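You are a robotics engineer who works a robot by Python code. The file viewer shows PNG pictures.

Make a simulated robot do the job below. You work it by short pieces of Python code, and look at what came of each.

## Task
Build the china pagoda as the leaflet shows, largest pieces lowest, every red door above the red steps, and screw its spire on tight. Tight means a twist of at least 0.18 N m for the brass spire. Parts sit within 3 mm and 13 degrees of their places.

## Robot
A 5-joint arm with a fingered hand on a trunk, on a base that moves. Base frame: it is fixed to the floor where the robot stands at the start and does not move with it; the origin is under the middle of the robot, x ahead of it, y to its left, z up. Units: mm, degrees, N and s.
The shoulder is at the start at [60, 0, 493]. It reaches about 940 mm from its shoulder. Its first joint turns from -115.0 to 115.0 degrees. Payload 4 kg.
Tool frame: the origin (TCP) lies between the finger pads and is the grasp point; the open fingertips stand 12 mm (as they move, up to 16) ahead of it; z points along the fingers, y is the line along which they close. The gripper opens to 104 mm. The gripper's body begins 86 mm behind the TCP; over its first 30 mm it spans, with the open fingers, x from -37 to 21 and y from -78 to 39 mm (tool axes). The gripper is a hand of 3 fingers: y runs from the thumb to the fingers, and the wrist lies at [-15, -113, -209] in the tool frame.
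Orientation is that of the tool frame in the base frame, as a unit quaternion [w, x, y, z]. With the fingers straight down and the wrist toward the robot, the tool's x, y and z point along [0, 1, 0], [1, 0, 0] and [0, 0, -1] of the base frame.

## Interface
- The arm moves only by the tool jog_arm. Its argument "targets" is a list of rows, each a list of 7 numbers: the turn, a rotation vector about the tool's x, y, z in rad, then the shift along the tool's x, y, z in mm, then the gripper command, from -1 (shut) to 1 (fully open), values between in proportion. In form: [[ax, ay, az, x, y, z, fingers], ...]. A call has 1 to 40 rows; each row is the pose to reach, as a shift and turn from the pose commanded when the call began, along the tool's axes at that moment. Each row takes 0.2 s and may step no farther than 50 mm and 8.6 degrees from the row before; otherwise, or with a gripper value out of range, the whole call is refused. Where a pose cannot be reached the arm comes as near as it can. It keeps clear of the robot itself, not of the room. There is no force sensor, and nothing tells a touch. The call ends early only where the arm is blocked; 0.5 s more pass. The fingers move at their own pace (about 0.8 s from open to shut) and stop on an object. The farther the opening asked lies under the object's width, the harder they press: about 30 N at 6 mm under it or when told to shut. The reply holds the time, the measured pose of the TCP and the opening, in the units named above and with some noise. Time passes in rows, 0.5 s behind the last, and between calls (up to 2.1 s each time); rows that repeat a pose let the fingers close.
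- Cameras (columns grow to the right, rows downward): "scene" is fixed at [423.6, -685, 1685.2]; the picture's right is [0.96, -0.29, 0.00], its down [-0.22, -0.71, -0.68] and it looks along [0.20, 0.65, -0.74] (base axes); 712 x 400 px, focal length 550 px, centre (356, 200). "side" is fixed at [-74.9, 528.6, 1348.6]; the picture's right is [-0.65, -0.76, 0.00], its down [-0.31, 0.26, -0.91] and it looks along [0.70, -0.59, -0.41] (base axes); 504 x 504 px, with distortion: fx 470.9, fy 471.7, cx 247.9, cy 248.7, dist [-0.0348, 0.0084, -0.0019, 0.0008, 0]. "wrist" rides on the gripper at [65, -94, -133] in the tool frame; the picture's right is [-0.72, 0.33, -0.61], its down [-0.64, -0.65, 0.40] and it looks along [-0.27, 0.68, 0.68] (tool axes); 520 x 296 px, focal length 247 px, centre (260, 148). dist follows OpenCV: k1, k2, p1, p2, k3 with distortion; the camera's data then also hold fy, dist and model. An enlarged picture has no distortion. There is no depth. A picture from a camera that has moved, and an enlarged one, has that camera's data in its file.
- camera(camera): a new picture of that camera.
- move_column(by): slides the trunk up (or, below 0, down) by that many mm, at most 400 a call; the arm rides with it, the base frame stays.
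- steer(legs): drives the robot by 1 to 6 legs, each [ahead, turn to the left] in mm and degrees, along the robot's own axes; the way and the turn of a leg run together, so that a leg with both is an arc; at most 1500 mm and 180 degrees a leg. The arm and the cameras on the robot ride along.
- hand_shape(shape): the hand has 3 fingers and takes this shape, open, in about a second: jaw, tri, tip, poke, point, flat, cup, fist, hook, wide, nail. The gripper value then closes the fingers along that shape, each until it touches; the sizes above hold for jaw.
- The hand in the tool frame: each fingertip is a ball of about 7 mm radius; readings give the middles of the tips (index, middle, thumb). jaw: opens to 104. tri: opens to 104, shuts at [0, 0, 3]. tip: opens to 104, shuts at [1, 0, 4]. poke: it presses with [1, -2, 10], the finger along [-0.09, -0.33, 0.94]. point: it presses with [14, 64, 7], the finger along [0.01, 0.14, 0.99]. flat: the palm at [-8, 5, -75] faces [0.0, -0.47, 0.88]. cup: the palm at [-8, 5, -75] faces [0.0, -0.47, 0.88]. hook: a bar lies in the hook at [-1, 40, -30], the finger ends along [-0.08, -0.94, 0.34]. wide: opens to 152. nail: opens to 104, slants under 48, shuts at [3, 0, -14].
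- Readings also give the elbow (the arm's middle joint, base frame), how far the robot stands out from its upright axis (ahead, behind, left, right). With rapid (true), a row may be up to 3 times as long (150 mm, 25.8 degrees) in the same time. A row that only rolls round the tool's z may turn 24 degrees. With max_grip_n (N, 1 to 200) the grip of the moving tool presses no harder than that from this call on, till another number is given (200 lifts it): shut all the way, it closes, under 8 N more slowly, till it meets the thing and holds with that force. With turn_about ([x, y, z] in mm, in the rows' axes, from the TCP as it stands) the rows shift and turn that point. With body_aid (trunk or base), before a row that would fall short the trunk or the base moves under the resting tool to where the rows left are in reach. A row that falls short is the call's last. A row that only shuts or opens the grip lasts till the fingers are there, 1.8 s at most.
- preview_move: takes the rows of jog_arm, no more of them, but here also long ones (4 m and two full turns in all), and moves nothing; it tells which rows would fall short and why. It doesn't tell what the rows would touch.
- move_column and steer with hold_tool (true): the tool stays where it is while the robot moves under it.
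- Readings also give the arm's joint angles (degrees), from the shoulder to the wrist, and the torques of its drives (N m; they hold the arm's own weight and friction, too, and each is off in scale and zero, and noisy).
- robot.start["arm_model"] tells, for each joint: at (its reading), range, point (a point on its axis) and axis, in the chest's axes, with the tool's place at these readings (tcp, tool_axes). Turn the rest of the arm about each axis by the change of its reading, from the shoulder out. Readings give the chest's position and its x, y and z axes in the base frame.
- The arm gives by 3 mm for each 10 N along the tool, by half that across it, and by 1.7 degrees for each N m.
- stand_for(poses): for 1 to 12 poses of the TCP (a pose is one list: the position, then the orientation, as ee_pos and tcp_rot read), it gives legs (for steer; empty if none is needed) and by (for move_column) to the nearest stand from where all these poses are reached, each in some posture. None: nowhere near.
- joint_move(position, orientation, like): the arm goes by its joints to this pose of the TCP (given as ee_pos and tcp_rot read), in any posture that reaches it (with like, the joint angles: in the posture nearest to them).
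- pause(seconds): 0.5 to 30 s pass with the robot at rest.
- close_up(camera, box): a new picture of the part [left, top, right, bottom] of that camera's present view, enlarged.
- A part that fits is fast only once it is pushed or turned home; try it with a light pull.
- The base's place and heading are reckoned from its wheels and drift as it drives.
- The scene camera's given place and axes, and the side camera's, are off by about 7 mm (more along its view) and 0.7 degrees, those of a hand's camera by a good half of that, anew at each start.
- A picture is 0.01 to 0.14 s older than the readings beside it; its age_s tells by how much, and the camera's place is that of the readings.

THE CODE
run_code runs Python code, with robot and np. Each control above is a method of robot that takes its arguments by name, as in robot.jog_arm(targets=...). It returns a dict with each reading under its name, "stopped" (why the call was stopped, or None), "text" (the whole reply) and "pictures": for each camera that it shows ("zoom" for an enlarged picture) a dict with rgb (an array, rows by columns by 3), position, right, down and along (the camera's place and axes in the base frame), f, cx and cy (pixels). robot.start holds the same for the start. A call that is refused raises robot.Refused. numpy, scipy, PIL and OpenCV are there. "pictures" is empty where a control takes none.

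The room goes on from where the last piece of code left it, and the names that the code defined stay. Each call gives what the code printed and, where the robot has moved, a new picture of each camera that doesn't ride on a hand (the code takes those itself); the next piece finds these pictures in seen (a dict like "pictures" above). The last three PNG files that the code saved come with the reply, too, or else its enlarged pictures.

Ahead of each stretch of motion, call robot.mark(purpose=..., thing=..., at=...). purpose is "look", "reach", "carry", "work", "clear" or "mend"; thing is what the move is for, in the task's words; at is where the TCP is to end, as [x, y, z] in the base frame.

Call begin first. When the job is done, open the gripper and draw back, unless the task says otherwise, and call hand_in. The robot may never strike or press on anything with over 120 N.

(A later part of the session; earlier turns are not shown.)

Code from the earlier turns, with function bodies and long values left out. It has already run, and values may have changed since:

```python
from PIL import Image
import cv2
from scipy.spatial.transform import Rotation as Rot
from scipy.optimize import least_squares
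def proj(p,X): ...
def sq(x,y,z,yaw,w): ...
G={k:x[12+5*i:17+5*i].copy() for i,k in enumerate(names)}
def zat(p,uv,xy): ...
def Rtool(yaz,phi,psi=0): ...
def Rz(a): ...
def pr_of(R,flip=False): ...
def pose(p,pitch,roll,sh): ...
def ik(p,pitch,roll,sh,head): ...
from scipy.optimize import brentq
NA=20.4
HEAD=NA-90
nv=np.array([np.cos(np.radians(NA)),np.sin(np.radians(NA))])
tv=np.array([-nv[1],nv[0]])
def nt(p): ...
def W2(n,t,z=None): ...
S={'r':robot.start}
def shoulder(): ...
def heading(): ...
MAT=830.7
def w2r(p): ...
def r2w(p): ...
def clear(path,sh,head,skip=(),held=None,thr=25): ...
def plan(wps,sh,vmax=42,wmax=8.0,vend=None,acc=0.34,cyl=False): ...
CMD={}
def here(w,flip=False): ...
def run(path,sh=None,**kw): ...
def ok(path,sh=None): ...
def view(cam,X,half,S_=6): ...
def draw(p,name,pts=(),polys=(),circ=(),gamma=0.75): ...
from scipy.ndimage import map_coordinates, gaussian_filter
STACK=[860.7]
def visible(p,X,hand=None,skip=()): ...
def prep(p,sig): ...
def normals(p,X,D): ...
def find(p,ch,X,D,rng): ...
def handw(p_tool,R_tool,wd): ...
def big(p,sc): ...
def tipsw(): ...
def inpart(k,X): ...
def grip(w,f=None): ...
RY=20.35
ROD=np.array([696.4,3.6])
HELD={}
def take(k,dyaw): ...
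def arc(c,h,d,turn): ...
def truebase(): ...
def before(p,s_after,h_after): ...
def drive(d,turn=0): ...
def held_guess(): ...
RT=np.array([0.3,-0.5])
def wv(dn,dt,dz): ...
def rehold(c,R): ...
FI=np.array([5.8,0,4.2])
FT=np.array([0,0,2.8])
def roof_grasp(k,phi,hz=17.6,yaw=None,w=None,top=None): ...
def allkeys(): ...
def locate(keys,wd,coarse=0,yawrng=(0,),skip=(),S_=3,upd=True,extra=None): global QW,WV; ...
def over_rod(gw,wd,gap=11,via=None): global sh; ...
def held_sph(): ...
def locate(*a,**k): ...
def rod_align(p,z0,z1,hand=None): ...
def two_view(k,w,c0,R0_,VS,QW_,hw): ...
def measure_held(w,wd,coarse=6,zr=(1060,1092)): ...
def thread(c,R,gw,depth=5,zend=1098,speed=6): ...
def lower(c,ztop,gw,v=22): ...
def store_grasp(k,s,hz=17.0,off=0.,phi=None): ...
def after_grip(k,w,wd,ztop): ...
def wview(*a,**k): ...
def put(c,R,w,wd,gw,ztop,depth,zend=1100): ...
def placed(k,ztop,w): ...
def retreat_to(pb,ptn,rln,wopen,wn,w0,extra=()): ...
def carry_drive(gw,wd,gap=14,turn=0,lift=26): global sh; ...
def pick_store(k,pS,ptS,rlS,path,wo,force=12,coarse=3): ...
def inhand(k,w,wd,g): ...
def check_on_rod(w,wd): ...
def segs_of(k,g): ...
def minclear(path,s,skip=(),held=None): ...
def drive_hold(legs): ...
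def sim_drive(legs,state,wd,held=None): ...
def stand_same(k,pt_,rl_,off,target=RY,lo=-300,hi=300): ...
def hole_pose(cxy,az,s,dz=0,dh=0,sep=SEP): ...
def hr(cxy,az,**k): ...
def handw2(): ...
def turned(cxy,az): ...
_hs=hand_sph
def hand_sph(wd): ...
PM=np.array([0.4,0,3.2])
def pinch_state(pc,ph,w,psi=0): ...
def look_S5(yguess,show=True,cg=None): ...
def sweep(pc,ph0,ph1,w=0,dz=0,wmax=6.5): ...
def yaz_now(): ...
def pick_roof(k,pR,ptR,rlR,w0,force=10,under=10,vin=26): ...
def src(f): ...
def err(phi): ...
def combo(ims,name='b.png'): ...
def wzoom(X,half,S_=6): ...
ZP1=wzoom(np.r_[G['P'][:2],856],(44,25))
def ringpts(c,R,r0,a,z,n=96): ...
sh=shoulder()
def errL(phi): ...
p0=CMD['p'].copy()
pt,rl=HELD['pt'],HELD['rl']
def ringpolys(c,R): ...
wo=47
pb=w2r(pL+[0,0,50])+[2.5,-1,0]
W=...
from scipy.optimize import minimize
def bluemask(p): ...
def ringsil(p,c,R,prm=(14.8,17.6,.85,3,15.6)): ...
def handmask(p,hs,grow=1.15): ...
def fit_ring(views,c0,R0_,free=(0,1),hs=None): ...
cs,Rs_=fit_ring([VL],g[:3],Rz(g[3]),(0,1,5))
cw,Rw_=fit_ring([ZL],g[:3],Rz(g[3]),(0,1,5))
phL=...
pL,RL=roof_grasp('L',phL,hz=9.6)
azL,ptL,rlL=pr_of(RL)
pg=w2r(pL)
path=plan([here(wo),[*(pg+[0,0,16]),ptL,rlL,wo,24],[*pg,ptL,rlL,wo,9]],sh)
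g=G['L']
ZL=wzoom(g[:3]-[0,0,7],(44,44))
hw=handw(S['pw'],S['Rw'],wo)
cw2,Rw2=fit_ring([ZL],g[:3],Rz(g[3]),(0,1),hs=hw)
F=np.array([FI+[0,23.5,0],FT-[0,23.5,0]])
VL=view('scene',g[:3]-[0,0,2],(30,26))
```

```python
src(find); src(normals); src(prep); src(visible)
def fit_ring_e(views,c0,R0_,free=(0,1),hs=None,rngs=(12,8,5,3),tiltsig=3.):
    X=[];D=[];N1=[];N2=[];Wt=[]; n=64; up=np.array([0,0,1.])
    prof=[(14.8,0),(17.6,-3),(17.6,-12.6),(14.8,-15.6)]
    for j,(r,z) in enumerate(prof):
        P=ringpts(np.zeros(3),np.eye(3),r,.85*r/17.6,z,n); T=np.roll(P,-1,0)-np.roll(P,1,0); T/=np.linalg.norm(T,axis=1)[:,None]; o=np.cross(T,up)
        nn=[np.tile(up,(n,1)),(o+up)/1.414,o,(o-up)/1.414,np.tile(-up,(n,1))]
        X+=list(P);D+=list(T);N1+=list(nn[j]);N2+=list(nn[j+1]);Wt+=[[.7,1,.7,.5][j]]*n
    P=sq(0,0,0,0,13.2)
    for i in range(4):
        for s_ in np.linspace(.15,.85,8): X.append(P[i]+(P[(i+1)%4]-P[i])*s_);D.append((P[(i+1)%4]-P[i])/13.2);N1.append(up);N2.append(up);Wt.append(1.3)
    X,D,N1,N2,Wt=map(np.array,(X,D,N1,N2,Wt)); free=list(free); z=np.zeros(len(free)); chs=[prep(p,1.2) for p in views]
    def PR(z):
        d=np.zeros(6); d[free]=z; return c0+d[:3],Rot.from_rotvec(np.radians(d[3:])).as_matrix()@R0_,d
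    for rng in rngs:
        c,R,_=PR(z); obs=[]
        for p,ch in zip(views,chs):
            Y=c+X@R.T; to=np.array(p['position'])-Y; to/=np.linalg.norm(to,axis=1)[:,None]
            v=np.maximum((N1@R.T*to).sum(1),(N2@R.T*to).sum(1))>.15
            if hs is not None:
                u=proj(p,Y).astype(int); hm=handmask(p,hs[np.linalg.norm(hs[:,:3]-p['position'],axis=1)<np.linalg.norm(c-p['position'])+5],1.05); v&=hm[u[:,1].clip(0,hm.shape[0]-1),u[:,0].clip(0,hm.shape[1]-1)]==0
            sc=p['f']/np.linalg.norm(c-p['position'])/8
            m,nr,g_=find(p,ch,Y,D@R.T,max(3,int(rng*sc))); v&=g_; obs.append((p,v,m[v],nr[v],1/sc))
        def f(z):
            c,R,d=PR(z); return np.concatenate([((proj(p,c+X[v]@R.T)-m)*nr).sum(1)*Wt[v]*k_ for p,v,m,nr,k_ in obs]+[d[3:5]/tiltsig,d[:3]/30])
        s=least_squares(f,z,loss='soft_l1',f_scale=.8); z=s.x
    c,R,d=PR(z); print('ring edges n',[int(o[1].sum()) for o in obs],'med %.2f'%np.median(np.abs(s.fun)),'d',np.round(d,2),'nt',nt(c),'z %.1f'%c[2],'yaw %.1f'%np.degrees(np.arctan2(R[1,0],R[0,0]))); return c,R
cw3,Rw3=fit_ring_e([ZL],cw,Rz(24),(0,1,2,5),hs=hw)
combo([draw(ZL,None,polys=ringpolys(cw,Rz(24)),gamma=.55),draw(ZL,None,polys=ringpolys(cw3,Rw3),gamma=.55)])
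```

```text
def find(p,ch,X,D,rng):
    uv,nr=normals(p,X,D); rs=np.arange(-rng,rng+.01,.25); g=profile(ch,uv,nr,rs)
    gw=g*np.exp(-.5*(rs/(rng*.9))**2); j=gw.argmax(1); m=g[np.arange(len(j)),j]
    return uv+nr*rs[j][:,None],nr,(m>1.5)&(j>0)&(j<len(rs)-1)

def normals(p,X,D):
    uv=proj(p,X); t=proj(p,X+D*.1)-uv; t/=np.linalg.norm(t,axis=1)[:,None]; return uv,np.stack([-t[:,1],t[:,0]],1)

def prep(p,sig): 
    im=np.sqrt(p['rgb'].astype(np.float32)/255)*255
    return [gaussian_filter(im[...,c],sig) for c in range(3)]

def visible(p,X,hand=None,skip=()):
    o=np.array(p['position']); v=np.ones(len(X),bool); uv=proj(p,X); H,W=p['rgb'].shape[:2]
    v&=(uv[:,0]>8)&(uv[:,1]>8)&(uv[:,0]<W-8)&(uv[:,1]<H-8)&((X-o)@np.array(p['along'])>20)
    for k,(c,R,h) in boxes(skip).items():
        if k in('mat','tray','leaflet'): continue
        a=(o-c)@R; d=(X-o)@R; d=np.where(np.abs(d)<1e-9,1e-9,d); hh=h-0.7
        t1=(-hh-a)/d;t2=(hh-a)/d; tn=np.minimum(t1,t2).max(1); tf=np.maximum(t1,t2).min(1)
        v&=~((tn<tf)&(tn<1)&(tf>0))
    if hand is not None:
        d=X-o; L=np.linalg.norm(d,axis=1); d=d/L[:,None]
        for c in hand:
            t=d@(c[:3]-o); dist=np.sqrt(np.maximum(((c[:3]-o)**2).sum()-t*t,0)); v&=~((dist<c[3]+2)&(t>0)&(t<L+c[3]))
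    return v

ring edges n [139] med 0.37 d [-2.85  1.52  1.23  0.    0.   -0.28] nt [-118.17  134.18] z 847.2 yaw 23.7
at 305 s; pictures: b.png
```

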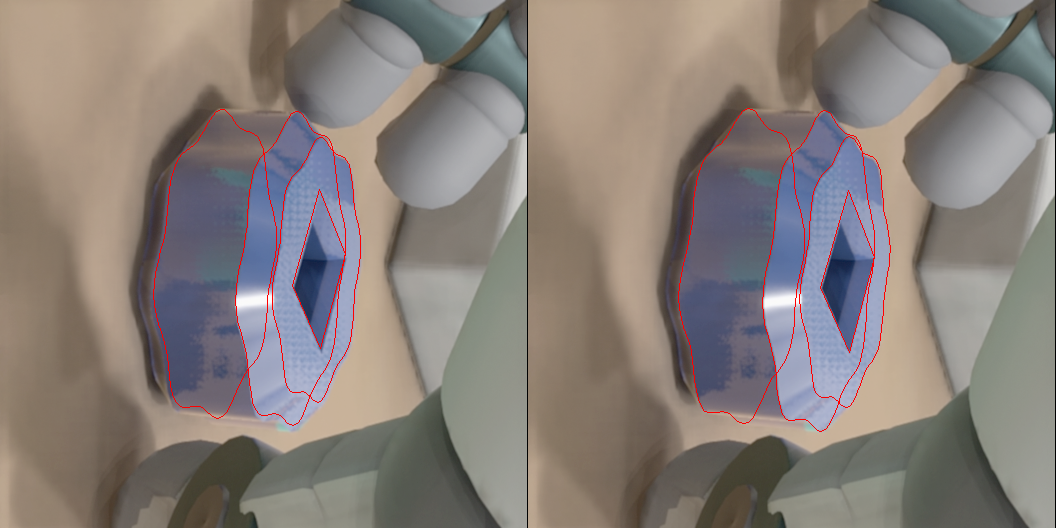

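```python
G['L'][:2]=cw[:2]; print(inpart('L',S['pw']+F@S['Rw'].T))
GW=26.5; grip(GW,10); print(S['r']['fingertips'])
locate(allkeys(),31,upd=False); g=G['L']; ZL=wzoom(g[:3]-[0,0,7],(44,44)); hw=handw(S['pw'],S['Rw'],31)
cw4,Rw4=fit_ring_e([ZL],g[:3],Rz(g[3]),(0,1,5),hs=hw)
VL=view('scene',g[:3]-[0,0,2],(30,26)); cs4,Rs4=fit_ring_e([VL],cs,Rs_,(0,1,5),hs=handw2())
G['L'][:2]=cw4[:2]; G['L'][3]=np.degrees(np.arctan2(Rw4[1,0],Rw4[0,0])); print(inpart('L',tipsw()))
combo([draw(ZL,None,polys=ringpolys(cw4,Rw4),gamma=.55,circ=tipsw()),draw(big(VL,2),None,polys=ringpolys(cs4,Rs4),circ=tipsw()+(cs4-cw4),gamma=.6)])
```

```text
[[ 23.69   0.06   9.58]
 [-23.69   0.04   9.63]]
t 306.0 stop None ee [536.6, 92.8, 846.9] w 31.1 q [-55.4, 47.0, 114.8, -36.3, -46.8] tq [0.01, -17.75, -6.16, -1.03, 0.07] base [-55.6, 311.5, -69.8] chest z 1132.9
[[5.4, 23.3, 4.1], [-10.7, 19.9, 2.8], [0.1, -22.7, 2.2]]
pnp {'n': 0, 'med': nan, 'inl': nan} tool w [541.38  86.29 844.82] shift [0. 0. 0.] rot [0. 0. 0.] dz 2.3
ring edges n [115] med 0.61 d [ 0.4  -0.32  0.    0.    0.   -1.69] nt [-115.76  131.33] z 846.0 yaw 22.3
ring edges n [153] med 1.07 d [ 0.38 -0.13  0.    0.    0.   -1.01] nt [-117.96  130.82] z 846.0 yaw 23.3
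[[ 23.18   0.95   9.87]
 [ 18.17 -11.06  20.02]
 [-23.16   0.18  10.13]]
at 306 s; pictures: scene, side, a.png, b.png
```

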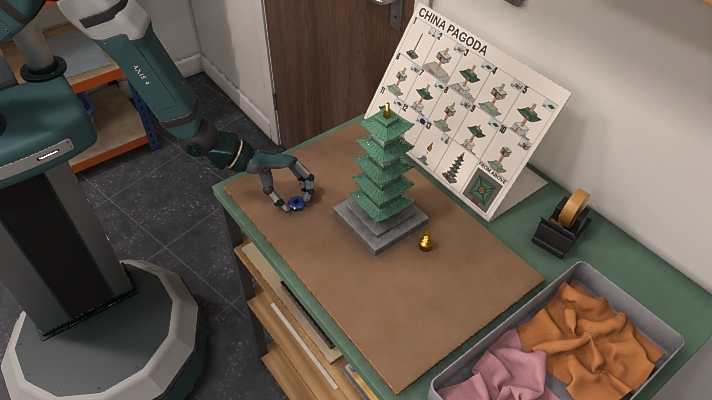

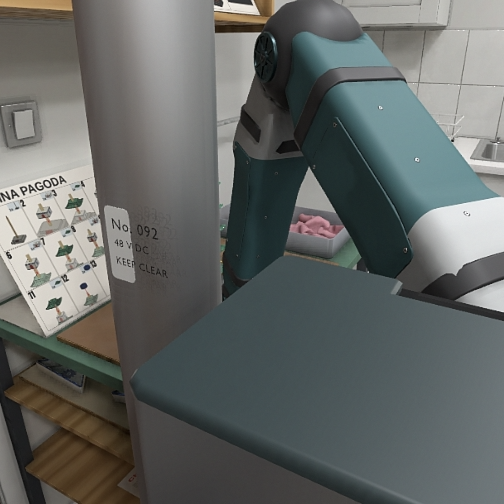

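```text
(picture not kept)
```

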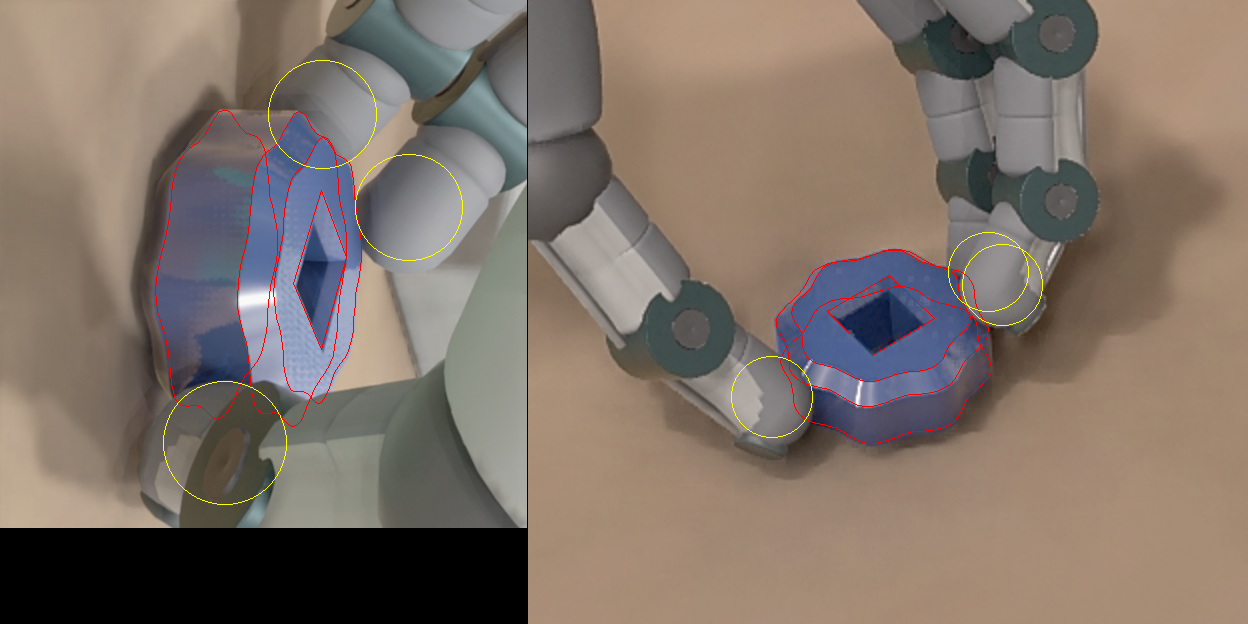

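```python
G['L'][3]=23.0
take('L',RY-G['L'][3]); HELD['h']=15.6
p0=CMD['p'].copy()
path=over_rod(GW,31,gap=12)
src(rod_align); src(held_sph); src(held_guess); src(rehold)
print(ok(path)); print(np.round(path[:,:3],0))
```

```text
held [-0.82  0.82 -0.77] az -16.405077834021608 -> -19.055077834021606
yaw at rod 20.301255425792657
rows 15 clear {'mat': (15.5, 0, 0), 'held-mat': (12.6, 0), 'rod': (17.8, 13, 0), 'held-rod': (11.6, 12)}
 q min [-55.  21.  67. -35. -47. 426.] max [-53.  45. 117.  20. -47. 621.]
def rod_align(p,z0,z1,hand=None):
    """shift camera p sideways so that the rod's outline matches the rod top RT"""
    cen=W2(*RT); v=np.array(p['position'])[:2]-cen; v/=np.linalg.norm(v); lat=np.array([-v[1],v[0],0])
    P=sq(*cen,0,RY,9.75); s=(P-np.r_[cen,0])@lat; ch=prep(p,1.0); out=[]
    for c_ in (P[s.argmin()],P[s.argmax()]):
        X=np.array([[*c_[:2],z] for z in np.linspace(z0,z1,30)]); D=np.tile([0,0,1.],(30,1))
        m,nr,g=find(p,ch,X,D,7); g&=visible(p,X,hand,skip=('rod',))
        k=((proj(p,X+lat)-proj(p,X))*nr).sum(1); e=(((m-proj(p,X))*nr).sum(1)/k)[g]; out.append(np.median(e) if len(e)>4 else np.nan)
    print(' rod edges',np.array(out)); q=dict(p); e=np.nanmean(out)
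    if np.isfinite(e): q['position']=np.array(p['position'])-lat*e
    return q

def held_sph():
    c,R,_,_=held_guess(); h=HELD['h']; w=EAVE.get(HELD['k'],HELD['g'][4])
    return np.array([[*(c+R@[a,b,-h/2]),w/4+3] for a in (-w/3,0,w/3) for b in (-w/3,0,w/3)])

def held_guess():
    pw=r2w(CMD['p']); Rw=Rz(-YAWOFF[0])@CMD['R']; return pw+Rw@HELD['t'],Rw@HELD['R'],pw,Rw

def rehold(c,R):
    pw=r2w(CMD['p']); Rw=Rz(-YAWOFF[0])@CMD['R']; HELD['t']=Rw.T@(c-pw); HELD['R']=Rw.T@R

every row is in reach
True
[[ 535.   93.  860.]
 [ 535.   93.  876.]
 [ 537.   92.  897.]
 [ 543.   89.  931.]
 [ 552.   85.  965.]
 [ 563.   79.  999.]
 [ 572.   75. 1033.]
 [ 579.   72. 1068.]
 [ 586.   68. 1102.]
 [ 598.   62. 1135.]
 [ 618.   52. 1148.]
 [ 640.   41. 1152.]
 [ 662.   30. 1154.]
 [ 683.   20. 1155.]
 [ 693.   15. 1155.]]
at 306 s; pictures: scene, side
```

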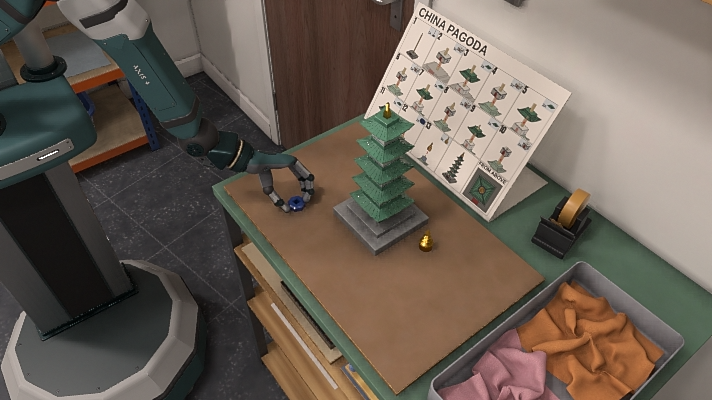

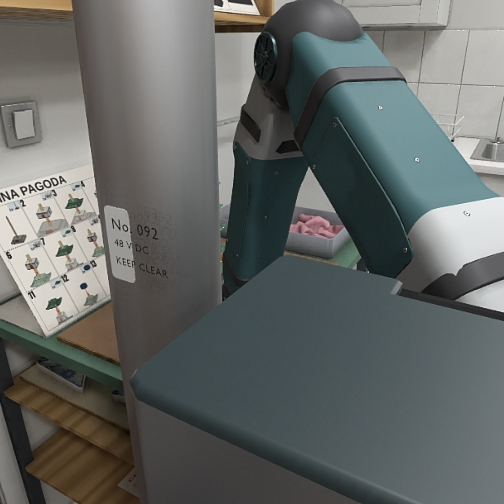

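```python
robot.mark(purpose='carry',thing='blue ring',at=[float(v) for v in w2r(np.r_[ROD,1110])])
run(path)
locate(allkeys(),31,coarse=5,yawrng=(-.6,0,.6),extra=held_sph())
c0,R0_,pw,Rw=held_guess(); hw=handw(pw,Rw,31); hs=np.vstack([hw,held_sph()])
VS=view('scene',c0-[0,0,28],(26,34)); ZW=wzoom(c0-[0,0,26],(80,44))
Q=rod_align(ZW,1098.5,1105,hs); V=rod_align(VS,1098,1104.5,hs)
cw,Rw_=fit_ring_e([Q],c0,R0_,(0,1,2,3,4,5),hs=hw); cs,Rs=fit_ring_e([V],cw,Rw_,(0,1,2,3,4,5),hs=hw)
def two_pts(Q,cw,V,cs):
    A=[];b_=[]
    for p,c in ((Q,cw),(V,cs)):
        v=(c-p['position'])[:2]; v/=np.linalg.norm(v); l=np.array([-v[1],v[0]]); A.append(l); b_.append(l@c[:2])
    xy=np.linalg.solve(A,b_); zs=[zat(p,proj(p,c),xy) for p,c in ((Q,cw),(V,cs))]; print('two views nt',nt(xy),'z',np.array(zs)); return xy,zs
xy,zs=two_pts(Q,cw,V,cs)
rodp=[sq(*W2(*RT),1105.6,RY,9.75),sq(*G['R5']),np.array([[*W2(*RT),1100],[*W2(*RT),1150]])]
combo([draw(Q,None,polys=ringpolys(cw,Rw_)+rodp,gamma=.55),draw(V,None,polys=ringpolys(cs,Rs)+rodp,gamma=.6)])
```

```text
t 309.5 stop None ee [691.6, 16.7, 1156.1] w 28.7 q [-52.6, 38.5, 66.3, 20.8, -46.8] tq [-0.05, -21.31, -11.7, -1.07, 0.06] base [-55.6, 311.5, -69.8] chest z 1133.0
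pnp {'n': 71, 'med': 0.6, 'inl': 0.85} tool w [ 694.26    4.54 1152.5 ] shift [-1.86  1.32  0.08] rot [-0.05 -0.02 -0.19] dz 2.2
 rod edges [ 0.   -0.05]
 rod edges [0.35 0.14]
ring edges n [115] med 0.27 d [-3.4   1.61  1.12  2.35  2.94  0.93] nt [-3.61  4.09] z 1154.8 yaw 21.1
ring edges n [108] med 1.86 d [-11.37 -28.04  21.04  -6.46  -1.2   -4.85] nt [-24.04 -18.23] z 1175.8 yaw 16.0
two views nt [-3.89  4.5 ] z [1154.98 1153.96]
at 309 s; pictures: scene, side, a.png, b.png
```

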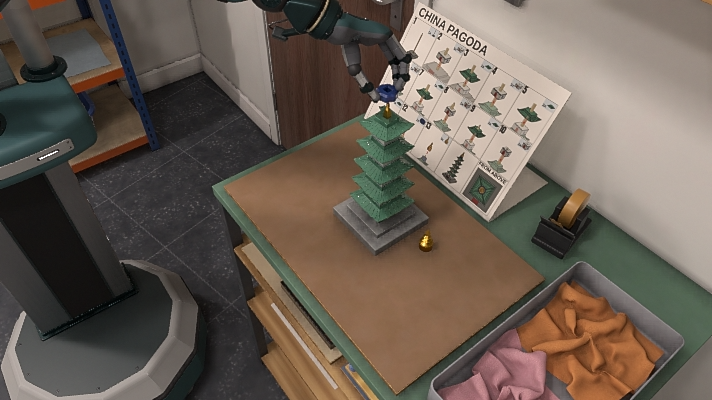

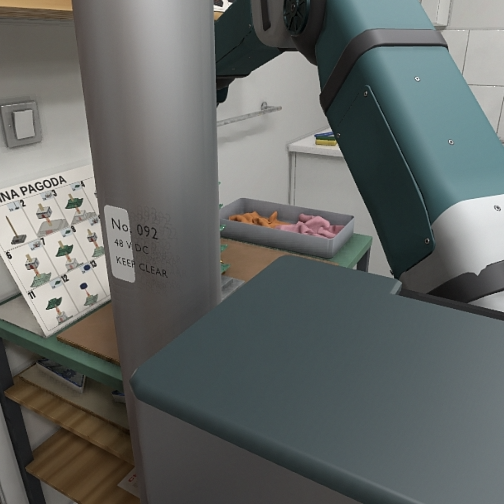

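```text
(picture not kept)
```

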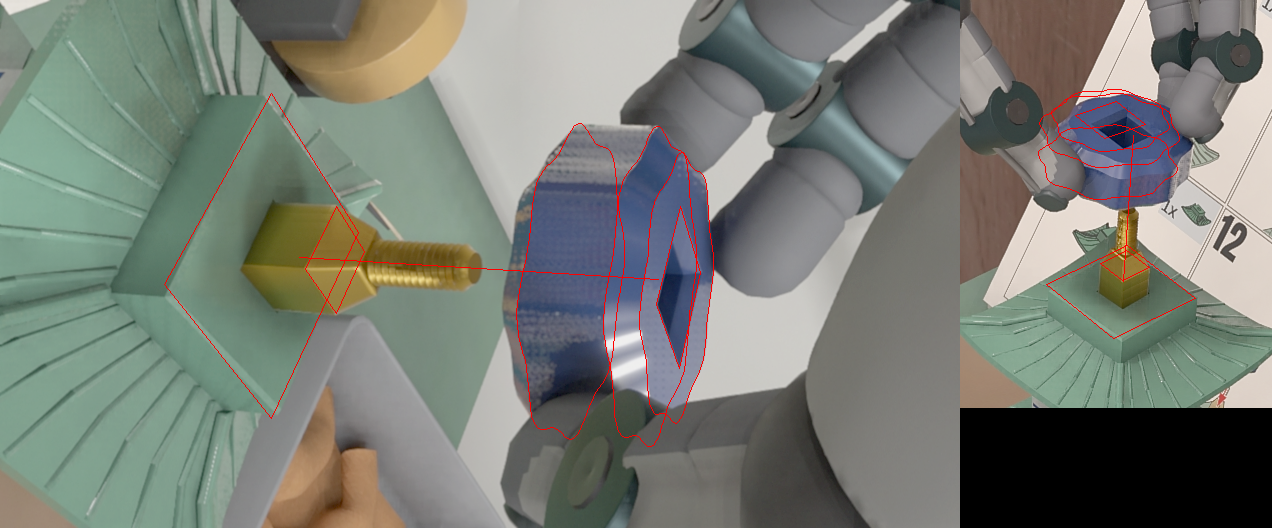

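```python
cs,Rs=fit_ring([V],cw,Rw_,(0,1)); xy,zs=two_pts(Q,cw,V,cs)
cb,Rb=fit_ring_e([Q,V],np.r_[xy,np.mean(zs)],Rw_,(0,1,2,3,4,5),hs=hw,rngs=(5,4,3,3),tiltsig=8); print('lean nt',np.degrees([Rb[:2,2]@nv,Rb[:2,2]@tv]))
combo([draw(Q,None,polys=ringpolys(cb,Rb)+rodp,gamma=.55).crop((400,0,900,528)),draw(big(V,2),None,polys=ringpolys(cb,Rb)+rodp,gamma=.6).crop((0,100,624,700))])
```

```text
ring fit [ 2.28 -4.82] cost 2858.5 nt [-3.15 -1.23] z 1154.8
two views nt [-1.39  0.73] z [1153.41 1152.9 ]
ring edges n [104, 150] med 0.67 d [-0.4  -0.55 -0.01  0.05 -0.31  1.5 ] nt [-1.96  0.36] z 1153.1 yaw 22.6
lean nt [ 1.73 -3.1 ]
at 309 s; pictures: b.png
```

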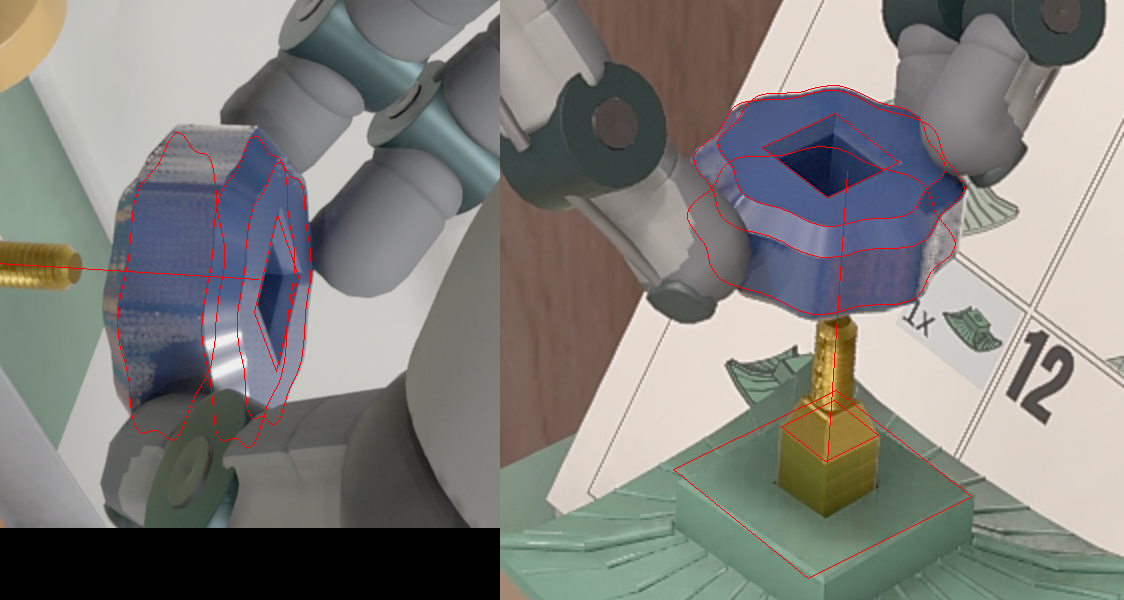

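```python
c=np.r_[W2(-1.6,0.6),1153.4]; thread(c,Rb,GW,depth=8,zend=1112.3,speed=5)
locate(allkeys(),31,extra=held_sph(),upd=False)
c0,R0_,pw,Rw=held_guess(); hw=handw(pw,Rw,31)
VS=view('scene',c0-[0,0,8],(26,26)); ZW=wzoom(c0-[0,0,8],(60,44))
cw,Rw_=fit_ring_e([ZW],np.r_[W2(*RT),c0[2]],Rz(RY),(2,3,4,5),hs=hw,rngs=(8,5,3)); cs,Rs=fit_ring_e([VS],cw,Rw_,(2,3,4,5),hs=hw,rngs=(8,5,3))
combo([draw(ZW,None,polys=ringpolys(cw,Rw_)+[sq(*G['R5'])],gamma=.55),draw(big(VS,2),None,polys=ringpolys(cs,Rs),gamma=.6)])
```

```text
shift [ 2.14 -1.53]
t 311.7 stop None ee [695.8, 14.9, 1114.7] w 29.2 q [-52.6, 40.7, 69.3, 15.3, -46.9] tq [0.0, -18.85, -10.16, -0.65, 0.08] base [-55.6, 311.5, -69.8] chest z 1133.0
pnp {'n': 37, 'med': 0.5, 'inl': 0.95} tool w [ 698.26    2.94 1111.75] shift [ 1.46 -0.91  0.35] rot [-0.02 -0.01  0.62] dz 1.9
ring edges n [90] med 0.67 d [ 0.    0.   -0.01  4.22 -1.73  3.46] nt [ 0.3 -0.5] z 1112.3 yaw 23.7
ring edges n [146] med 1.85 d [ 0.    0.    0.01 -1.5   6.99  2.27] nt [ 0.3 -0.5] z 1112.3 yaw 26.0
at 312 s; pictures: scene, side, a.png, b.png
```

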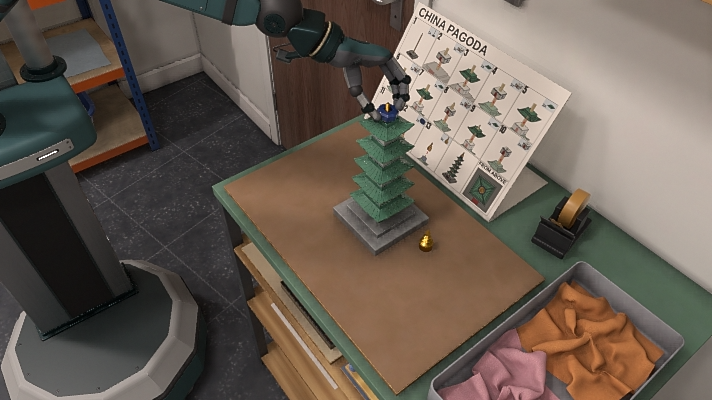

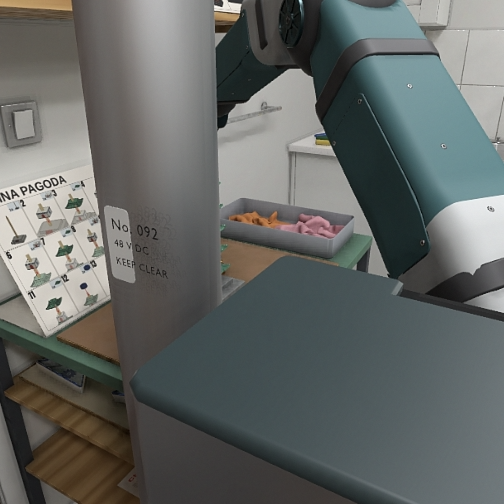

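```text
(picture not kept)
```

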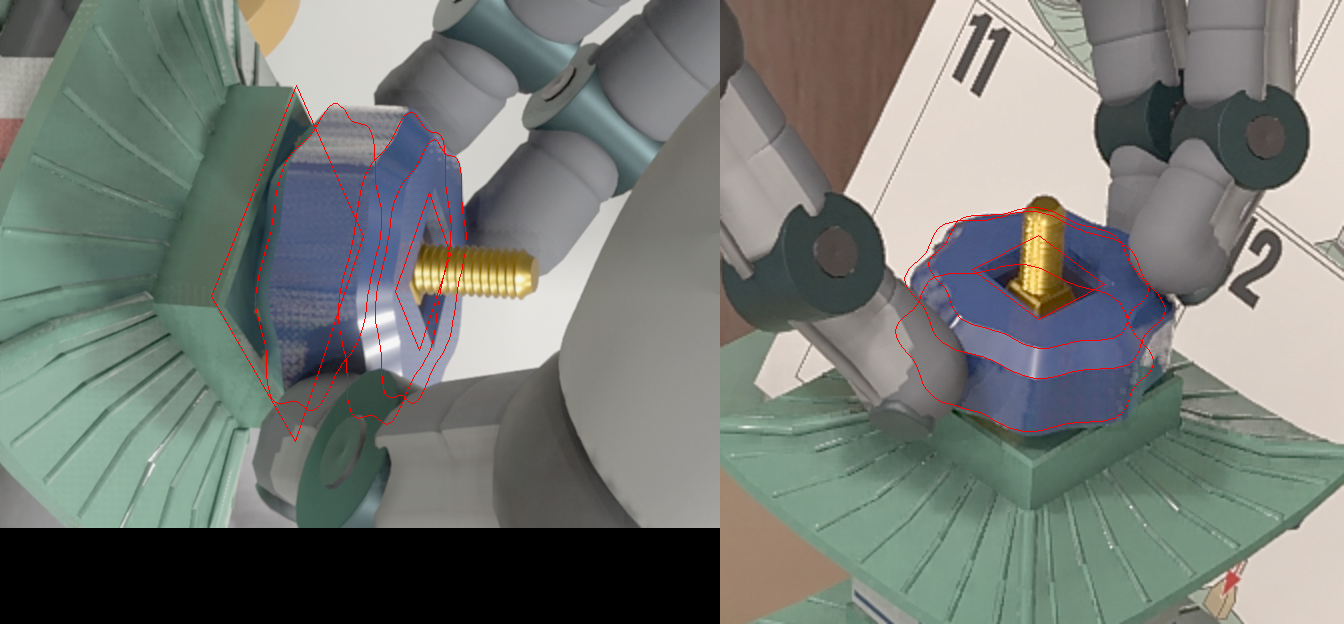

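```python
PROF=np.array([[12.2,0],[13.8,1.6],[13.8,14.5],[12,16],[5.5,19.5],[5.5,21],[11,24],[4.6,28],[4.6,29.5],[8.5,32],[3.4,36],[5.9,42],[1,51]])
def spire_polys(p,c,R=np.eye(3),prof=None):
    prof=PROF if prof is None else prof
    v=c-p['position']; l=np.cross(v,R[:,2]); l/=np.linalg.norm(l)
    out=[np.array([c+l*r+R[:,2]*z for r,z in prof]+[c-l*r+R[:,2]*z for r,z in prof[::-1]])]
    th=np.linspace(0,2*np.pi,36,endpoint=False)
    for i in (1,2,6,9): out.append(c+np.stack([prof[i,0]*np.cos(th),prof[i,0]*np.sin(th),np.full(36,prof[i,1])],1)@R.T)
    return out
cP=np.r_[G['P'][:2],MAT]; VP=view('scene',cP+[0,0,24],(16,20))
b1=big(ZP1,2); b2=big(VP,3)
combo([draw(b1,None,polys=spire_polys(b1,cP),gamma=.6).crop((150,100,850,550)),draw(b2,None,polys=spire_polys(b2,cP),gamma=.6)])
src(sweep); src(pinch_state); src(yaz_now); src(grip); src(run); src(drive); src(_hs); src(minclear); print(PM)
```

```text
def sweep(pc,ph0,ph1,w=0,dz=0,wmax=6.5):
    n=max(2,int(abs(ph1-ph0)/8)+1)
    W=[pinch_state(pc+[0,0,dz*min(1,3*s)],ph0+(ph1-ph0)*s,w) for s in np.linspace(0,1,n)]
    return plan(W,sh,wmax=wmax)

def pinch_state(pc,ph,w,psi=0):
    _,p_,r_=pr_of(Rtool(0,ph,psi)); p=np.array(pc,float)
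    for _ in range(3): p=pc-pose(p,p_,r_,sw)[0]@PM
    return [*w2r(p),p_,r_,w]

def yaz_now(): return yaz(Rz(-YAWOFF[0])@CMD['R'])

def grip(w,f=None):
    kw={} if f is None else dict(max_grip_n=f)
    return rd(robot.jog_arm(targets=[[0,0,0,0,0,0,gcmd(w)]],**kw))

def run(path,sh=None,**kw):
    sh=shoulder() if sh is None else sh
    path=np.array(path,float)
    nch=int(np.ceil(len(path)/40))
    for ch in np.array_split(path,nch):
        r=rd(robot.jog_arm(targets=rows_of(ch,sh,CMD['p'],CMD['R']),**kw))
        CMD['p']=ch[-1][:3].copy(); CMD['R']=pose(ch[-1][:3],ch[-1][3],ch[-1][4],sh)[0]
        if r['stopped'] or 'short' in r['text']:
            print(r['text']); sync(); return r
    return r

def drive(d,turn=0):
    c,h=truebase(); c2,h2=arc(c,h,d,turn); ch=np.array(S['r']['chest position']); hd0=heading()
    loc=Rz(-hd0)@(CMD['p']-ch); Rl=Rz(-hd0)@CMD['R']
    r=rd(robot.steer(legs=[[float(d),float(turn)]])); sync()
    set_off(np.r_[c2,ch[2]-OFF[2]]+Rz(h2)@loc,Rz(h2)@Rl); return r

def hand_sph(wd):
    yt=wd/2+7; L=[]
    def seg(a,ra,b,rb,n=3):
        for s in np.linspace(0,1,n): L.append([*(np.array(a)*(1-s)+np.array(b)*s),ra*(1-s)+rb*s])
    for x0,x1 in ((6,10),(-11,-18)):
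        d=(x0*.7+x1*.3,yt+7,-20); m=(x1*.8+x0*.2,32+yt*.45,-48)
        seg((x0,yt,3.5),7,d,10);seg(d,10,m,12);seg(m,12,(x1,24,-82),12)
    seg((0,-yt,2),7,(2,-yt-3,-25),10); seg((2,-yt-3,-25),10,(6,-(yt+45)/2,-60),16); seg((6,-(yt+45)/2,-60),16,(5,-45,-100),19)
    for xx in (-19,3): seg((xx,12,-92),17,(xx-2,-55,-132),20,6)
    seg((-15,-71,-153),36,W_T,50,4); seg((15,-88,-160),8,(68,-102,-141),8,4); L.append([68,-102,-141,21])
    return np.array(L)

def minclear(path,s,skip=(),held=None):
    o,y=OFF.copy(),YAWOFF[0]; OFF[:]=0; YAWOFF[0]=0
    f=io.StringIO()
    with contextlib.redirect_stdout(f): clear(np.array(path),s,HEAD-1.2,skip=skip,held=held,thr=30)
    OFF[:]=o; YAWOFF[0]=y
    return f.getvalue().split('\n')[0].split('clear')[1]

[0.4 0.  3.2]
at 312 s; pictures: b.png
```

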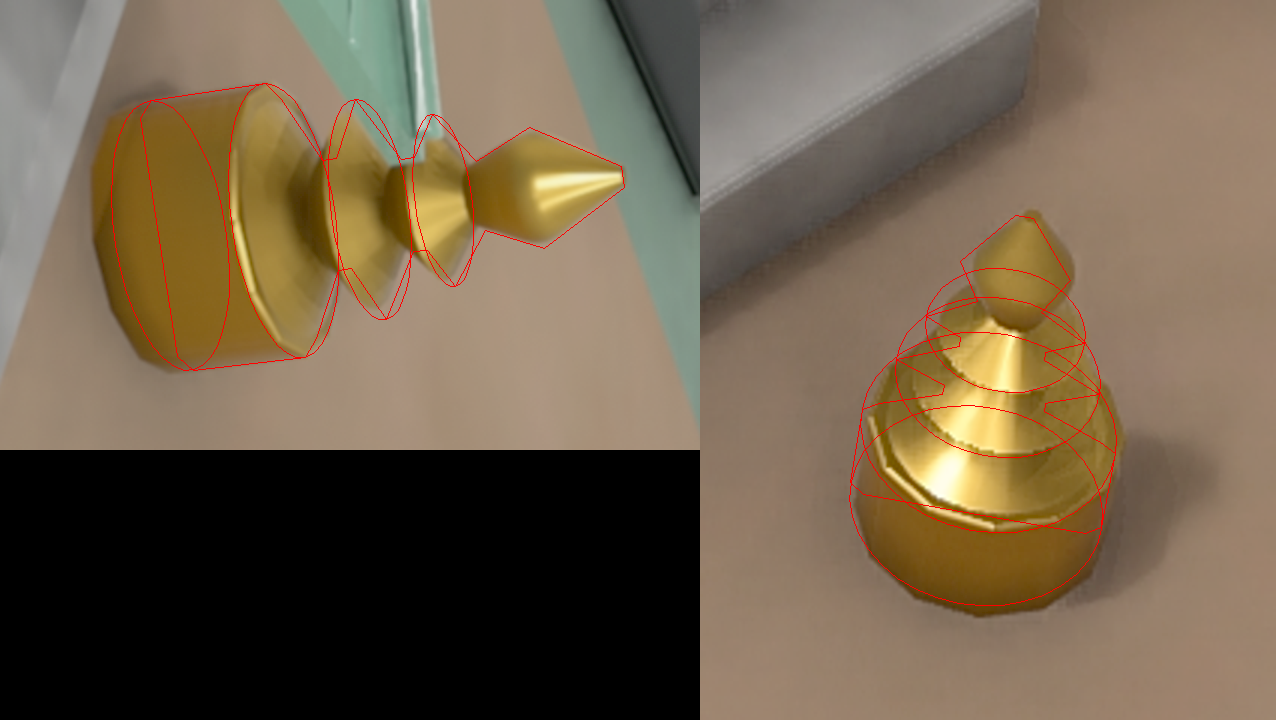

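```python
G['L']=np.array([*ROD,1111.8,RY,36.5]); STACK[0]=1111.8; G['P'][4]=27
def spire_pose(c,phi,s,hz=9.8,w=27):
    """index and thumb level at height hz on the spire's base, c = middle of its underside"""
    fi=FI+[0,w/2+5.2,0]; ft=FT-[0,w/2+5.2,0]
    psi=brentq(lambda ps:(Rtool(0,phi,ps)@(fi-ft))[2],-20,20); _,pt,rl=pr_of(Rtool(0,phi,psi)); pc=np.array(c,float)+[0,0,hz]; p=pc.copy()
    for _ in range(3): p=pc-pose(p,pt,rl,s)[0]@(fi+ft)/2
    return p,pt,rl
for T in (300,250,200,150,100,50,0,-50,-100):
    s=np.r_[W2(-588,T),1131]
    for ph in (-35,-20,0):
        p,pt_,rl_=spire_pose(cP,ph,s)
        print(T,ph,minclear([[*(p+[0,0,dz]),pt_,rl_,40] for dz in (0,30,60,120,180,240)],s,skip=('P',)), ik(p,pt_,rl_,s,HEAD-1.2)[0].round(0), round(ik(p,pt_,rl_,s,HEAD-1.2)[1]))
```

```text
), 'R2e': (-19.3, 0, 37), 'S2': (-0.0, 0, 37), 'S3': (3.7, 1, 37), 'R3': (6.3, 2, 36), 'R3e': (-11.4, 2, 36), 'S4': (8.0, 2, 37), 'R4e': (-4.6, 2, 39), 'rod': (25.0, 0, 36), 'mat': (2.5, 0, 18), 'R4': (10.0, 3, 36), 'S5': (10.4, 3, 36), 'R5e': (-0.6, 3, 39), 'R5': (17.9, 4, 36), 'L': (9.3, 4, 36)} [-62.  58.  88. -20. -44.] 553
250 -20  {'B': (21.5, 0, 20), 'U': (29.9, 0, 23), 'R1': (26.8, 0, 26), 'R1e': (14.9, 0, 25), 'R2': (14.9, 0, 38), 'R2e': (2.8, 0, 37), 'S2': (20.7, 0, 26), 'S3': (13.5, 0, 39), 'R3': (16.4, 0, 39), 'R3e': (-10.1, 0, 39), 'S4': (17.6, 1, 39), 'R4': (20.6, 2, 39), 'R4e': (-5.5, 1, 40), 'R5e': (0.9, 2, 40), 'mat': (2.8, 0, 18), 'S5': (21.9, 2, 39), 'R5': (25.7, 3, 39), 'L': (20.2, 3, 39)} [-61.  58.  81.  -5. -28.] 576
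250 0  {'B': (18.9, 0, 19), 'R1e': (25.8, 0, 23), 'R2': (5.0, 0, 47), 'R2e': (16.1, 0, 47), 'S2': (24.4, 0, 47), 'S3': (-12.3, 0, 47), 'R3': (-9.9, 0, 47), 'R3e': (-18.3, 0, 47), 'S4': (-9.3, 1, 47), 'R4e': (-17.2, 2, 47), 'R5e': (-3.9, 3, 47), 'rod': (5.8, 3, 47), 'mat': (3.3, 0, 18), 'R4': (-7.2, 2, 47), 'S5': (-4.1, 2, 47), 'R5': (-3.5, 3, 47), 'L': (-7.5, 3, 47)} [-59.  59.  75.   6.   0.] 595
200 -35  {'B': (12.6, 0, 2), 'U': (19.8, 0, 5), 'S1': (20.2, 0, 8), 'R1': (13.4, 0, 34), 'R1e': (2.7, 0, 8), 'R2': (6.2, 0, 36), 'R2e': (-15.4, 0, 37), 'S2': (4.2, 0, 36), 'S3': (7.2, 1, 36), 'R3': (9.5, 2, 36), 'R3e': (-8.8, 2, 36), 'R4e': (0.4, 3, 34), 'rod': (28.3, 4, 35), 'mat': (2.5, 0, 18), 'S4': (11.6, 2, 36), 'R4': (13.5, 3, 36), 'R5e': (2.4, 3, 37), 'S5': (14.0, 3, 36), 'R5': (20.5, 4, 35), 'L': (12.8, 4, 36)} [-65.  55.  94. -24. -44.] 529
200 -20  {'B': (23.2, 0, 20), 'R1': (29.4, 0, 26), 'R1e': (17.2, 0, 25), 'R2': (19.5, 0, 38), 'R2e': (5.3, 0, 37), 'S2': (23.8, 0, 26), 'S3': (19.3, 0, 39), 'R3': (22.1, 0, 39), 'R3e': (-4.3, 0, 39), 'S4': (23.3, 1, 39), 'R4e': (0.4, 1, 40), 'R5e': (6.7, 2, 40), 'mat': (2.8, 0, 18), 'R4': (26.4, 2, 39), 'S5': (27.6, 2, 39), 'L': (25.9, 3, 39)} [-65.  55.  88.  -9. -28.] 553
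200 0  {'B': (20.4, 0, 19), 'R1e': (27.7, 0, 23), 'R2': (7.8, 0, 47), 'R2e': (16.1, 0, 47), 'S2': (25.8, 0, 47), 'S3': (-5.5, 0, 47), 'R3': (-3.2, 0, 47), 'R3e': (-18.3, 0, 47), 'S4': (-2.5, 1, 47), 'R4e': (-16.9, 2, 47), 'R5e': (-3.3, 3, 47), 'rod': (12.6, 0, 47), 'mat': (3.3, 0, 18), 'R4': (-0.3, 2, 47), 'S5': (2.1, 2, 47), 'R5': (3.1, 3, 47), 'L': (-0.6, 3, 47)} [-63.  56.  82.   2.   0.] 571
150 -35  {'B': (11.0, 0, 2), 'U': (17.7, 0, 5), 'S1': (19.7, 0, 8), 'R1': (14.1, 0, 33), 'R1e': (2.5, 0, 8), 'R2': (9.9, 0, 36), 'R2e': (-11.0, 0, 37), 'S2': (7.7, 0, 36), 'S3': (11.1, 1, 36), 'R3e': (-5.5, 2, 36), 'mat': (2.5, 0, 18), 'R3': (13.6, 2, 36), 'R4e': (1.8, 3, 34), 'S4': (15.7, 2, 36), 'R5e': (6.5, 3, 37), 'R4': (17.6, 3, 35), 'S5': (18.4, 3, 36), 'R5': (22.9, 4, 35), 'L': (17.1, 4, 36)} [-69.  53.  99. -26. -44.] 509
150 -20  {'B': (22.4, 0, 2), 'R1e': (19.9, 0, 25), 'R2': (24.0, 0, 37), 'R2e': (8.3, 0, 37), 'S2': (26.9, 0, 37), 'S3': (25.2, 0, 37), 'R3': (27.5, 1, 37), 'R3e': (1.8, 0, 39), 'R4e': (6.8, 1, 40), 'mat': (2.8, 0, 18), 'S4': (28.5, 2, 37), 'R5e': (11.8, 3, 38)} [-68.  53.  93. -12. -28.] 532
150 0  {'B': (22.2, 0, 19), 'R1e': (29.9, 0, 23), 'R2': (11.8, 0, 47), 'R2e': (16.2, 0, 47), 'S2': (28.1, 0, 47), 'S3': (1.5, 0, 47), 'R3': (3.8, 0, 47), 'R3e': (-14.8, 0, 47), 'S4': (4.5, 1, 47), 'R4e': (-11.6, 2, 47), 'R5e': (-0.3, 3, 47), 'rod': (19.7, 3, 47), 'mat': (3.3, 0, 18), 'R4': (6.7, 2, 47), 'S5': (8.7, 2, 47), 'R5': (10.0, 3, 47), 'L': (6.4, 3, 47)} [-67.  53.  88.  -1.   0.] 551
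100 -35  {'B': (9.5, 0, 2), 'U': (15.9, 0, 5), 'S1': (19.6, 0, 8), 'R1': (14.0, 0, 8), 'R1e': (1.4, 0, 7), 'R2': (14.4, 1, 35), 'R2e': (-5.4, 0, 37), 'S2': (12.2, 0, 36), 'S3': (15.3, 1, 35), 'R3e': (-1.7, 2, 36), 'mat': (2.5, 0, 18), 'R3': (17.4, 2, 35), 'R4e': (3.0, 3, 33), 'S4': (20.5, 2, 36), 'R4': (20.5, 3, 35), 'S5': (21.3, 3, 35), 'R5e': (7.7, 4, 8), 'R5': (25.0, 4, 33), 'L': (20.2, 4, 35)} [-73.  51. 103. -29. -44.] 491
100 -20  {'B': (20.4, 0, 2), 'R1e': (22.4, 0, 7), 'R2': (28.0, 0, 37), 'R2e': (11.7, 0, 37), 'S2': (30.0, 0, 36), 'S3': (29.3, 0, 37), 'R3e': (8.3, 0, 39), 'R4e': (13.3, 2, 39), 'mat': (2.8, 0, 18), 'R5e': (17.1, 3, 38)} [-72.  51.  97. -14. -28.] 514
100 0  {'B': (24.1, 0, 19), 'R2': (16.9, 0, 47), 'R2e': (17.3, 0, 47), 'S3': (8.6, 0, 47), 'R3': (10.9, 0, 47), 'R3e': (-8.0, 0, 47), 'S4': (11.6, 1, 47), 'R4e': (-4.8, 2, 47), 'rod': (27.2, 0, 47), 'mat': (3.3, 0, 18), 'R4': (13.8, 2, 47), 'R5e': (4.4, 3, 47), 'S5': (15.6, 2, 47), 'R5': (17.1, 3, 47), 'L': (13.5, 3, 47)} [-71.  51.  93.  -3.   0.] 533
50 -35  {'B': (8.1, 0, 2), 'U': (14.7, 0, 5), 'S1': (19.4, 0, 7), 'R1': (14.2, 0, 8), 'R1e': (0.5, 0, 7), 'R2': (16.8, 1, 33), 'R2e': (-1.8, 1, 8), 'S2': (14.8, 0, 33), 'S3': (17.9, 2, 33), 'R3e': (1.4, 2, 34), 'mat': (2.5, 0, 18), 'R3': (20.2, 2, 33), 'R4e': (4.1, 3, 33), 'S4': (21.1, 3, 8), 'R4': (23.0, 3, 33), 'S5': (24.5, 3, 34), 'R5e': (7.8, 4, 8), 'R5': (26.1, 4, 33), 'L': (22.7, 4, 33)} [-78.  50. 106. -31. -44.] 477
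50 -20  {'B': (18.5, 0, 2), 'R1e': (20.3, 0, 7), 'R2e': (14.7, 0, 36), 'R3e': (15.1, 0, 39), 'R4e': (19.9, 2, 38), 'mat': (2.8, 0, 18), 'R5e': (22.1, 3, 37)} [-77.  49. 101. -16. -28.] 500
50 0  {'B': (26.2, 0, 19), 'R2': (22.5, 0, 47), 'R2e': (19.7, 0, 47), 'S3': (15.7, 0, 47), 'R3': (17.9, 0, 47), 'R3e': (-1.0, 0, 47), 'S4': (18.7, 1, 47), 'mat': (3.3, 0, 18), 'R4': (20.9, 2, 47), 'R4e': (2.1, 2, 47), 'S5': (22.5, 2, 47), 'R5e': (10.0, 3, 47), 'R5': (24.2, 3, 47), 'L': (20.6, 3, 47)} [-75.  50.  96.  -5.   0.] 519
0 -35  {'B': (6.9, 0, 2), 'U': (13.5, 0, 4), 'S1': (18.3, 0, 7), 'R1': (14.7, 0, 8), 'R1e': (-0.1, 0, 7), 'R2': (17.5, 1, 8), 'R2e': (-1.3, 1, 8), 'S2': (15.6, 0, 8), 'R3e': (2.9, 2, 33), 'mat': (2.5, 0, 18), 'S3': (18.6, 2, 8), 'R3': (21.7, 2, 33), 'S4': (21.6, 3, 8), 'R4e': (4.8, 3, 8), 'R4': (23.8, 3, 8), 'S5': (26.5, 3, 33), 'R5e': (8.3, 4, 8), 'R5': (26.8, 4, 8), 'L': (24.2, 4, 33)} [-82.  49. 108. -32. -44.] 467
0 -20  {'B': (16.5, 0, 2), 'U': (28.2, 0, 4), 'R1e': (18.4, 0, 7), 'R2e': (17.1, 1, 8), 'R3e': (19.7, 2, 8), 'mat': (2.8, 0, 18), 'R4e': (22.6, 3, 8), 'R5e': (26.7, 3, 37)} [-81.  48. 103. -17. -28.] 490
0 0  {'B': (28.3, 0, 19), 'R2': (28.3, 0, 47), 'R2e': (23.0, 0, 47), 'S3': (22.6, 0, 47), 'R3': (24.9, 0, 47), 'R3e': (5.8, 0, 47), 'mat': (3.3, 0, 18), 'S4': (25.8, 1, 47), 'R4e': (8.9, 2, 47), 'R4': (28.2, 2, 47), 'S5': (29.9, 2, 47), 'R5e': (15.9, 3, 47), 'L': (27.9, 3, 47)} [-79.  49.  99.  -7.   0.] 508
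-50 -35  {'B': (5.8, 0, 2), 'U': (12.1, 0, 4), 'S1': (17.9, 0, 7), 'R1': (15.6, 0, 8), 'R1e': (-0.4, 0, 7), 'R2': (18.4, 1, 8), 'R2e': (-0.4, 1, 8), 'S2': (16.5, 0, 8), 'mat': (2.5, 0, 18), 'S3': (19.5, 2, 8), 'R3e': (4.7, 2, 33), 'R3': (23.5, 2, 33), 'S4': (22.5, 3, 8), 'R4': (24.7, 3, 8), 'R4e': (5.7, 3, 8), 'S5': (27.7, 4, 8), 'R5e': (9.2, 4, 8), 'R5': (27.6, 4, 8), 'L': (25.2, 4, 8)} [-87.  49. 110. -33. -44.] 460
-50 -20  {'B': (14.7, 0, 2), 'U': (25.7, 0, 4), 'R1e': (16.9, 0, 7), 'R2e': (16.5, 1, 8), 'R3e': (19.1, 2, 8), 'mat': (2.8, 0, 18), 'R4e': (22.0, 3, 8), 'R5e': (28.3, 4, 8)} [-86.  48. 105. -18. -28.] 483
-50 0  {'R2e': (26.8, 0, 47), 'S3': (29.9, 0, 47), 'R3e': (12.3, 0, 47), 'mat': (3.3, 0, 18), 'R4e': (15.4, 2, 47), 'R5e': (21.8, 3, 47)} [-84.  48. 101.  -8.   0.] 501
-100 -35  {'B': (4.9, 0, 2), 'U': (11.0, 0, 4), 'S1': (17.9, 0, 7), 'R1': (16.9, 0, 8), 'R1e': (-0.4, 0, 7), 'R2': (19.7, 1, 8), 'R2e': (0.9, 1, 8), 'S2': (17.8, 0, 8), 'mat': (2.5, 0, 18), 'S3': (20.8, 2, 8), 'R3e': (6.9, 2, 33), 'R3': (25.7, 2, 33), 'S4': (23.8, 3, 8), 'R4': (26.0, 3, 8), 'R4e': (7.0, 3, 8), 'R5e': (10.4, 4, 8), 'S5': (28.9, 4, 7), 'R5': (28.9, 4, 8), 'L': (26.4, 4, 8)} [-91.  49. 110. -34. -44.] 458
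-100 -20  {'B': (13.1, 0, 2), 'U': (23.5, 0, 4), 'R1e': (15.6, 0, 7), 'R2e': (16.2, 1, 8), 'mat': (2.8, 0, 18), 'R3e': (18.7, 2, 8), 'R4e': (21.6, 3, 8), 'R5e': (26.7, 4, 7)} [-90.  47. 105. -19. -28.] 480
-100 0  {'B': (29.9, 0, 1), 'R3e': (18.3, 0, 47), 'mat': (3.3, 0, 18), 'R4e': (21.5, 2, 47), 'R5e': (27.8, 3, 47)} [-89.  48. 101.  -8.   0.] 498
at 312 s; pictures: none, as the robot has not moved
```

```python
PMB=np.array([-2.3,0,3.4])
def spire_poseB(c,phi,s,hz=10.8,pm=None,psi=0):
    pm=PMB if pm is None else pm
    _,pt,rl=pr_of(Rtool(0,phi,psi)); pc=np.array(c,float)+[0,0,hz]; p=pc.copy()
    for _ in range(3): p=pc-pose(p,pt,rl,s)[0]@pm
    return p,pt,rl
c_,h_=truebase(); print('true base',nt(c_),h_-NA)
def stand_after(d,turn=0):
    c2,h2=arc(c_,h_,d,turn); return np.r_[c2+60*Rz(h2)[:2,0],1131],h2
dd=brentq(lambda d:nt(stand_after(d)[0])[1]-0,0,800); s2,h2=stand_after(dd); print(dd,nt(s2),h2-NA)
pP,ptP,rlP=spire_poseB(cP,-15,s2); print(pP,ptP,rlP)
print(minclear([[*(pP+[0,0,dz]),ptP,rlP,40] for dz in (0,30,60,120,180,240)],s2,skip=('P',)))
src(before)
pa=np.r_[W2(5,-170),1180]; pb=before(pa,s2,h2); print(pb,nt(r2w(pb)))
p0=CMD['p'].copy(); pt,rl=HELD['pt'],HELD['rl']; sh=shoulder()
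W=[[*p0,pt,rl,47],[*(p0+wv(0,8,22)),pt,rl,47,18],[*(p0+wv(-5,60,55)),pt,rl,47],[*pb,ptP,rlP,42]]
path=np.vstack([[*p0,pt,rl,43],[*p0,pt,rl,47],plan(W,sh)]); clear(path,sh,heading(),thr=30); print(ok(path))
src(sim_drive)
```

```text
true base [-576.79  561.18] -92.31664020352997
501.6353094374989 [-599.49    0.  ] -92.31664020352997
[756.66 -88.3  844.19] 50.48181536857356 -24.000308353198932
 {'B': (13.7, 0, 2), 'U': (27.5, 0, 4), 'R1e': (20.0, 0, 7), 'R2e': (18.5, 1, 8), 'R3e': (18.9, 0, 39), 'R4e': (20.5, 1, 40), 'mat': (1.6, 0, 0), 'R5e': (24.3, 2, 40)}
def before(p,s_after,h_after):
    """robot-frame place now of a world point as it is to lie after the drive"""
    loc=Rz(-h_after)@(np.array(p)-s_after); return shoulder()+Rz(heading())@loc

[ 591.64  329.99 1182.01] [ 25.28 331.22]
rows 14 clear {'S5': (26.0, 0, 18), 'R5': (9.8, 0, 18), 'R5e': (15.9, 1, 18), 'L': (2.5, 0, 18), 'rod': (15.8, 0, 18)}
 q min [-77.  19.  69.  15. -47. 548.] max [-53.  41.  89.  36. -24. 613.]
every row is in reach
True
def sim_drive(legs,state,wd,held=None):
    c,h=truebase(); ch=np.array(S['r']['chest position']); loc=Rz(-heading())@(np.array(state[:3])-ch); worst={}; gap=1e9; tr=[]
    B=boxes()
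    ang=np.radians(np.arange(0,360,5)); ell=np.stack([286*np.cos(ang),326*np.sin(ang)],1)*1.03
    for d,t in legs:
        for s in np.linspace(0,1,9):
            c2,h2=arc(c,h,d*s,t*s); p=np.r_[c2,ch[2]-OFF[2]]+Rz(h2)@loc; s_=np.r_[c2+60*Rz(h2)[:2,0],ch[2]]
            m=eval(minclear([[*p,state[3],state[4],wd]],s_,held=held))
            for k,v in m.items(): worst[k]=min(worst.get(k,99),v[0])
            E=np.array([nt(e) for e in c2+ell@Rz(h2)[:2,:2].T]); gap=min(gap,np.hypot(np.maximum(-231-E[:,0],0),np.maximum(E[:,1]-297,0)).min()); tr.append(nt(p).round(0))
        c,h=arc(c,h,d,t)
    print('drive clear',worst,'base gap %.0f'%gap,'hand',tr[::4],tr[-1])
at 312 s; pictures: scene, side
```

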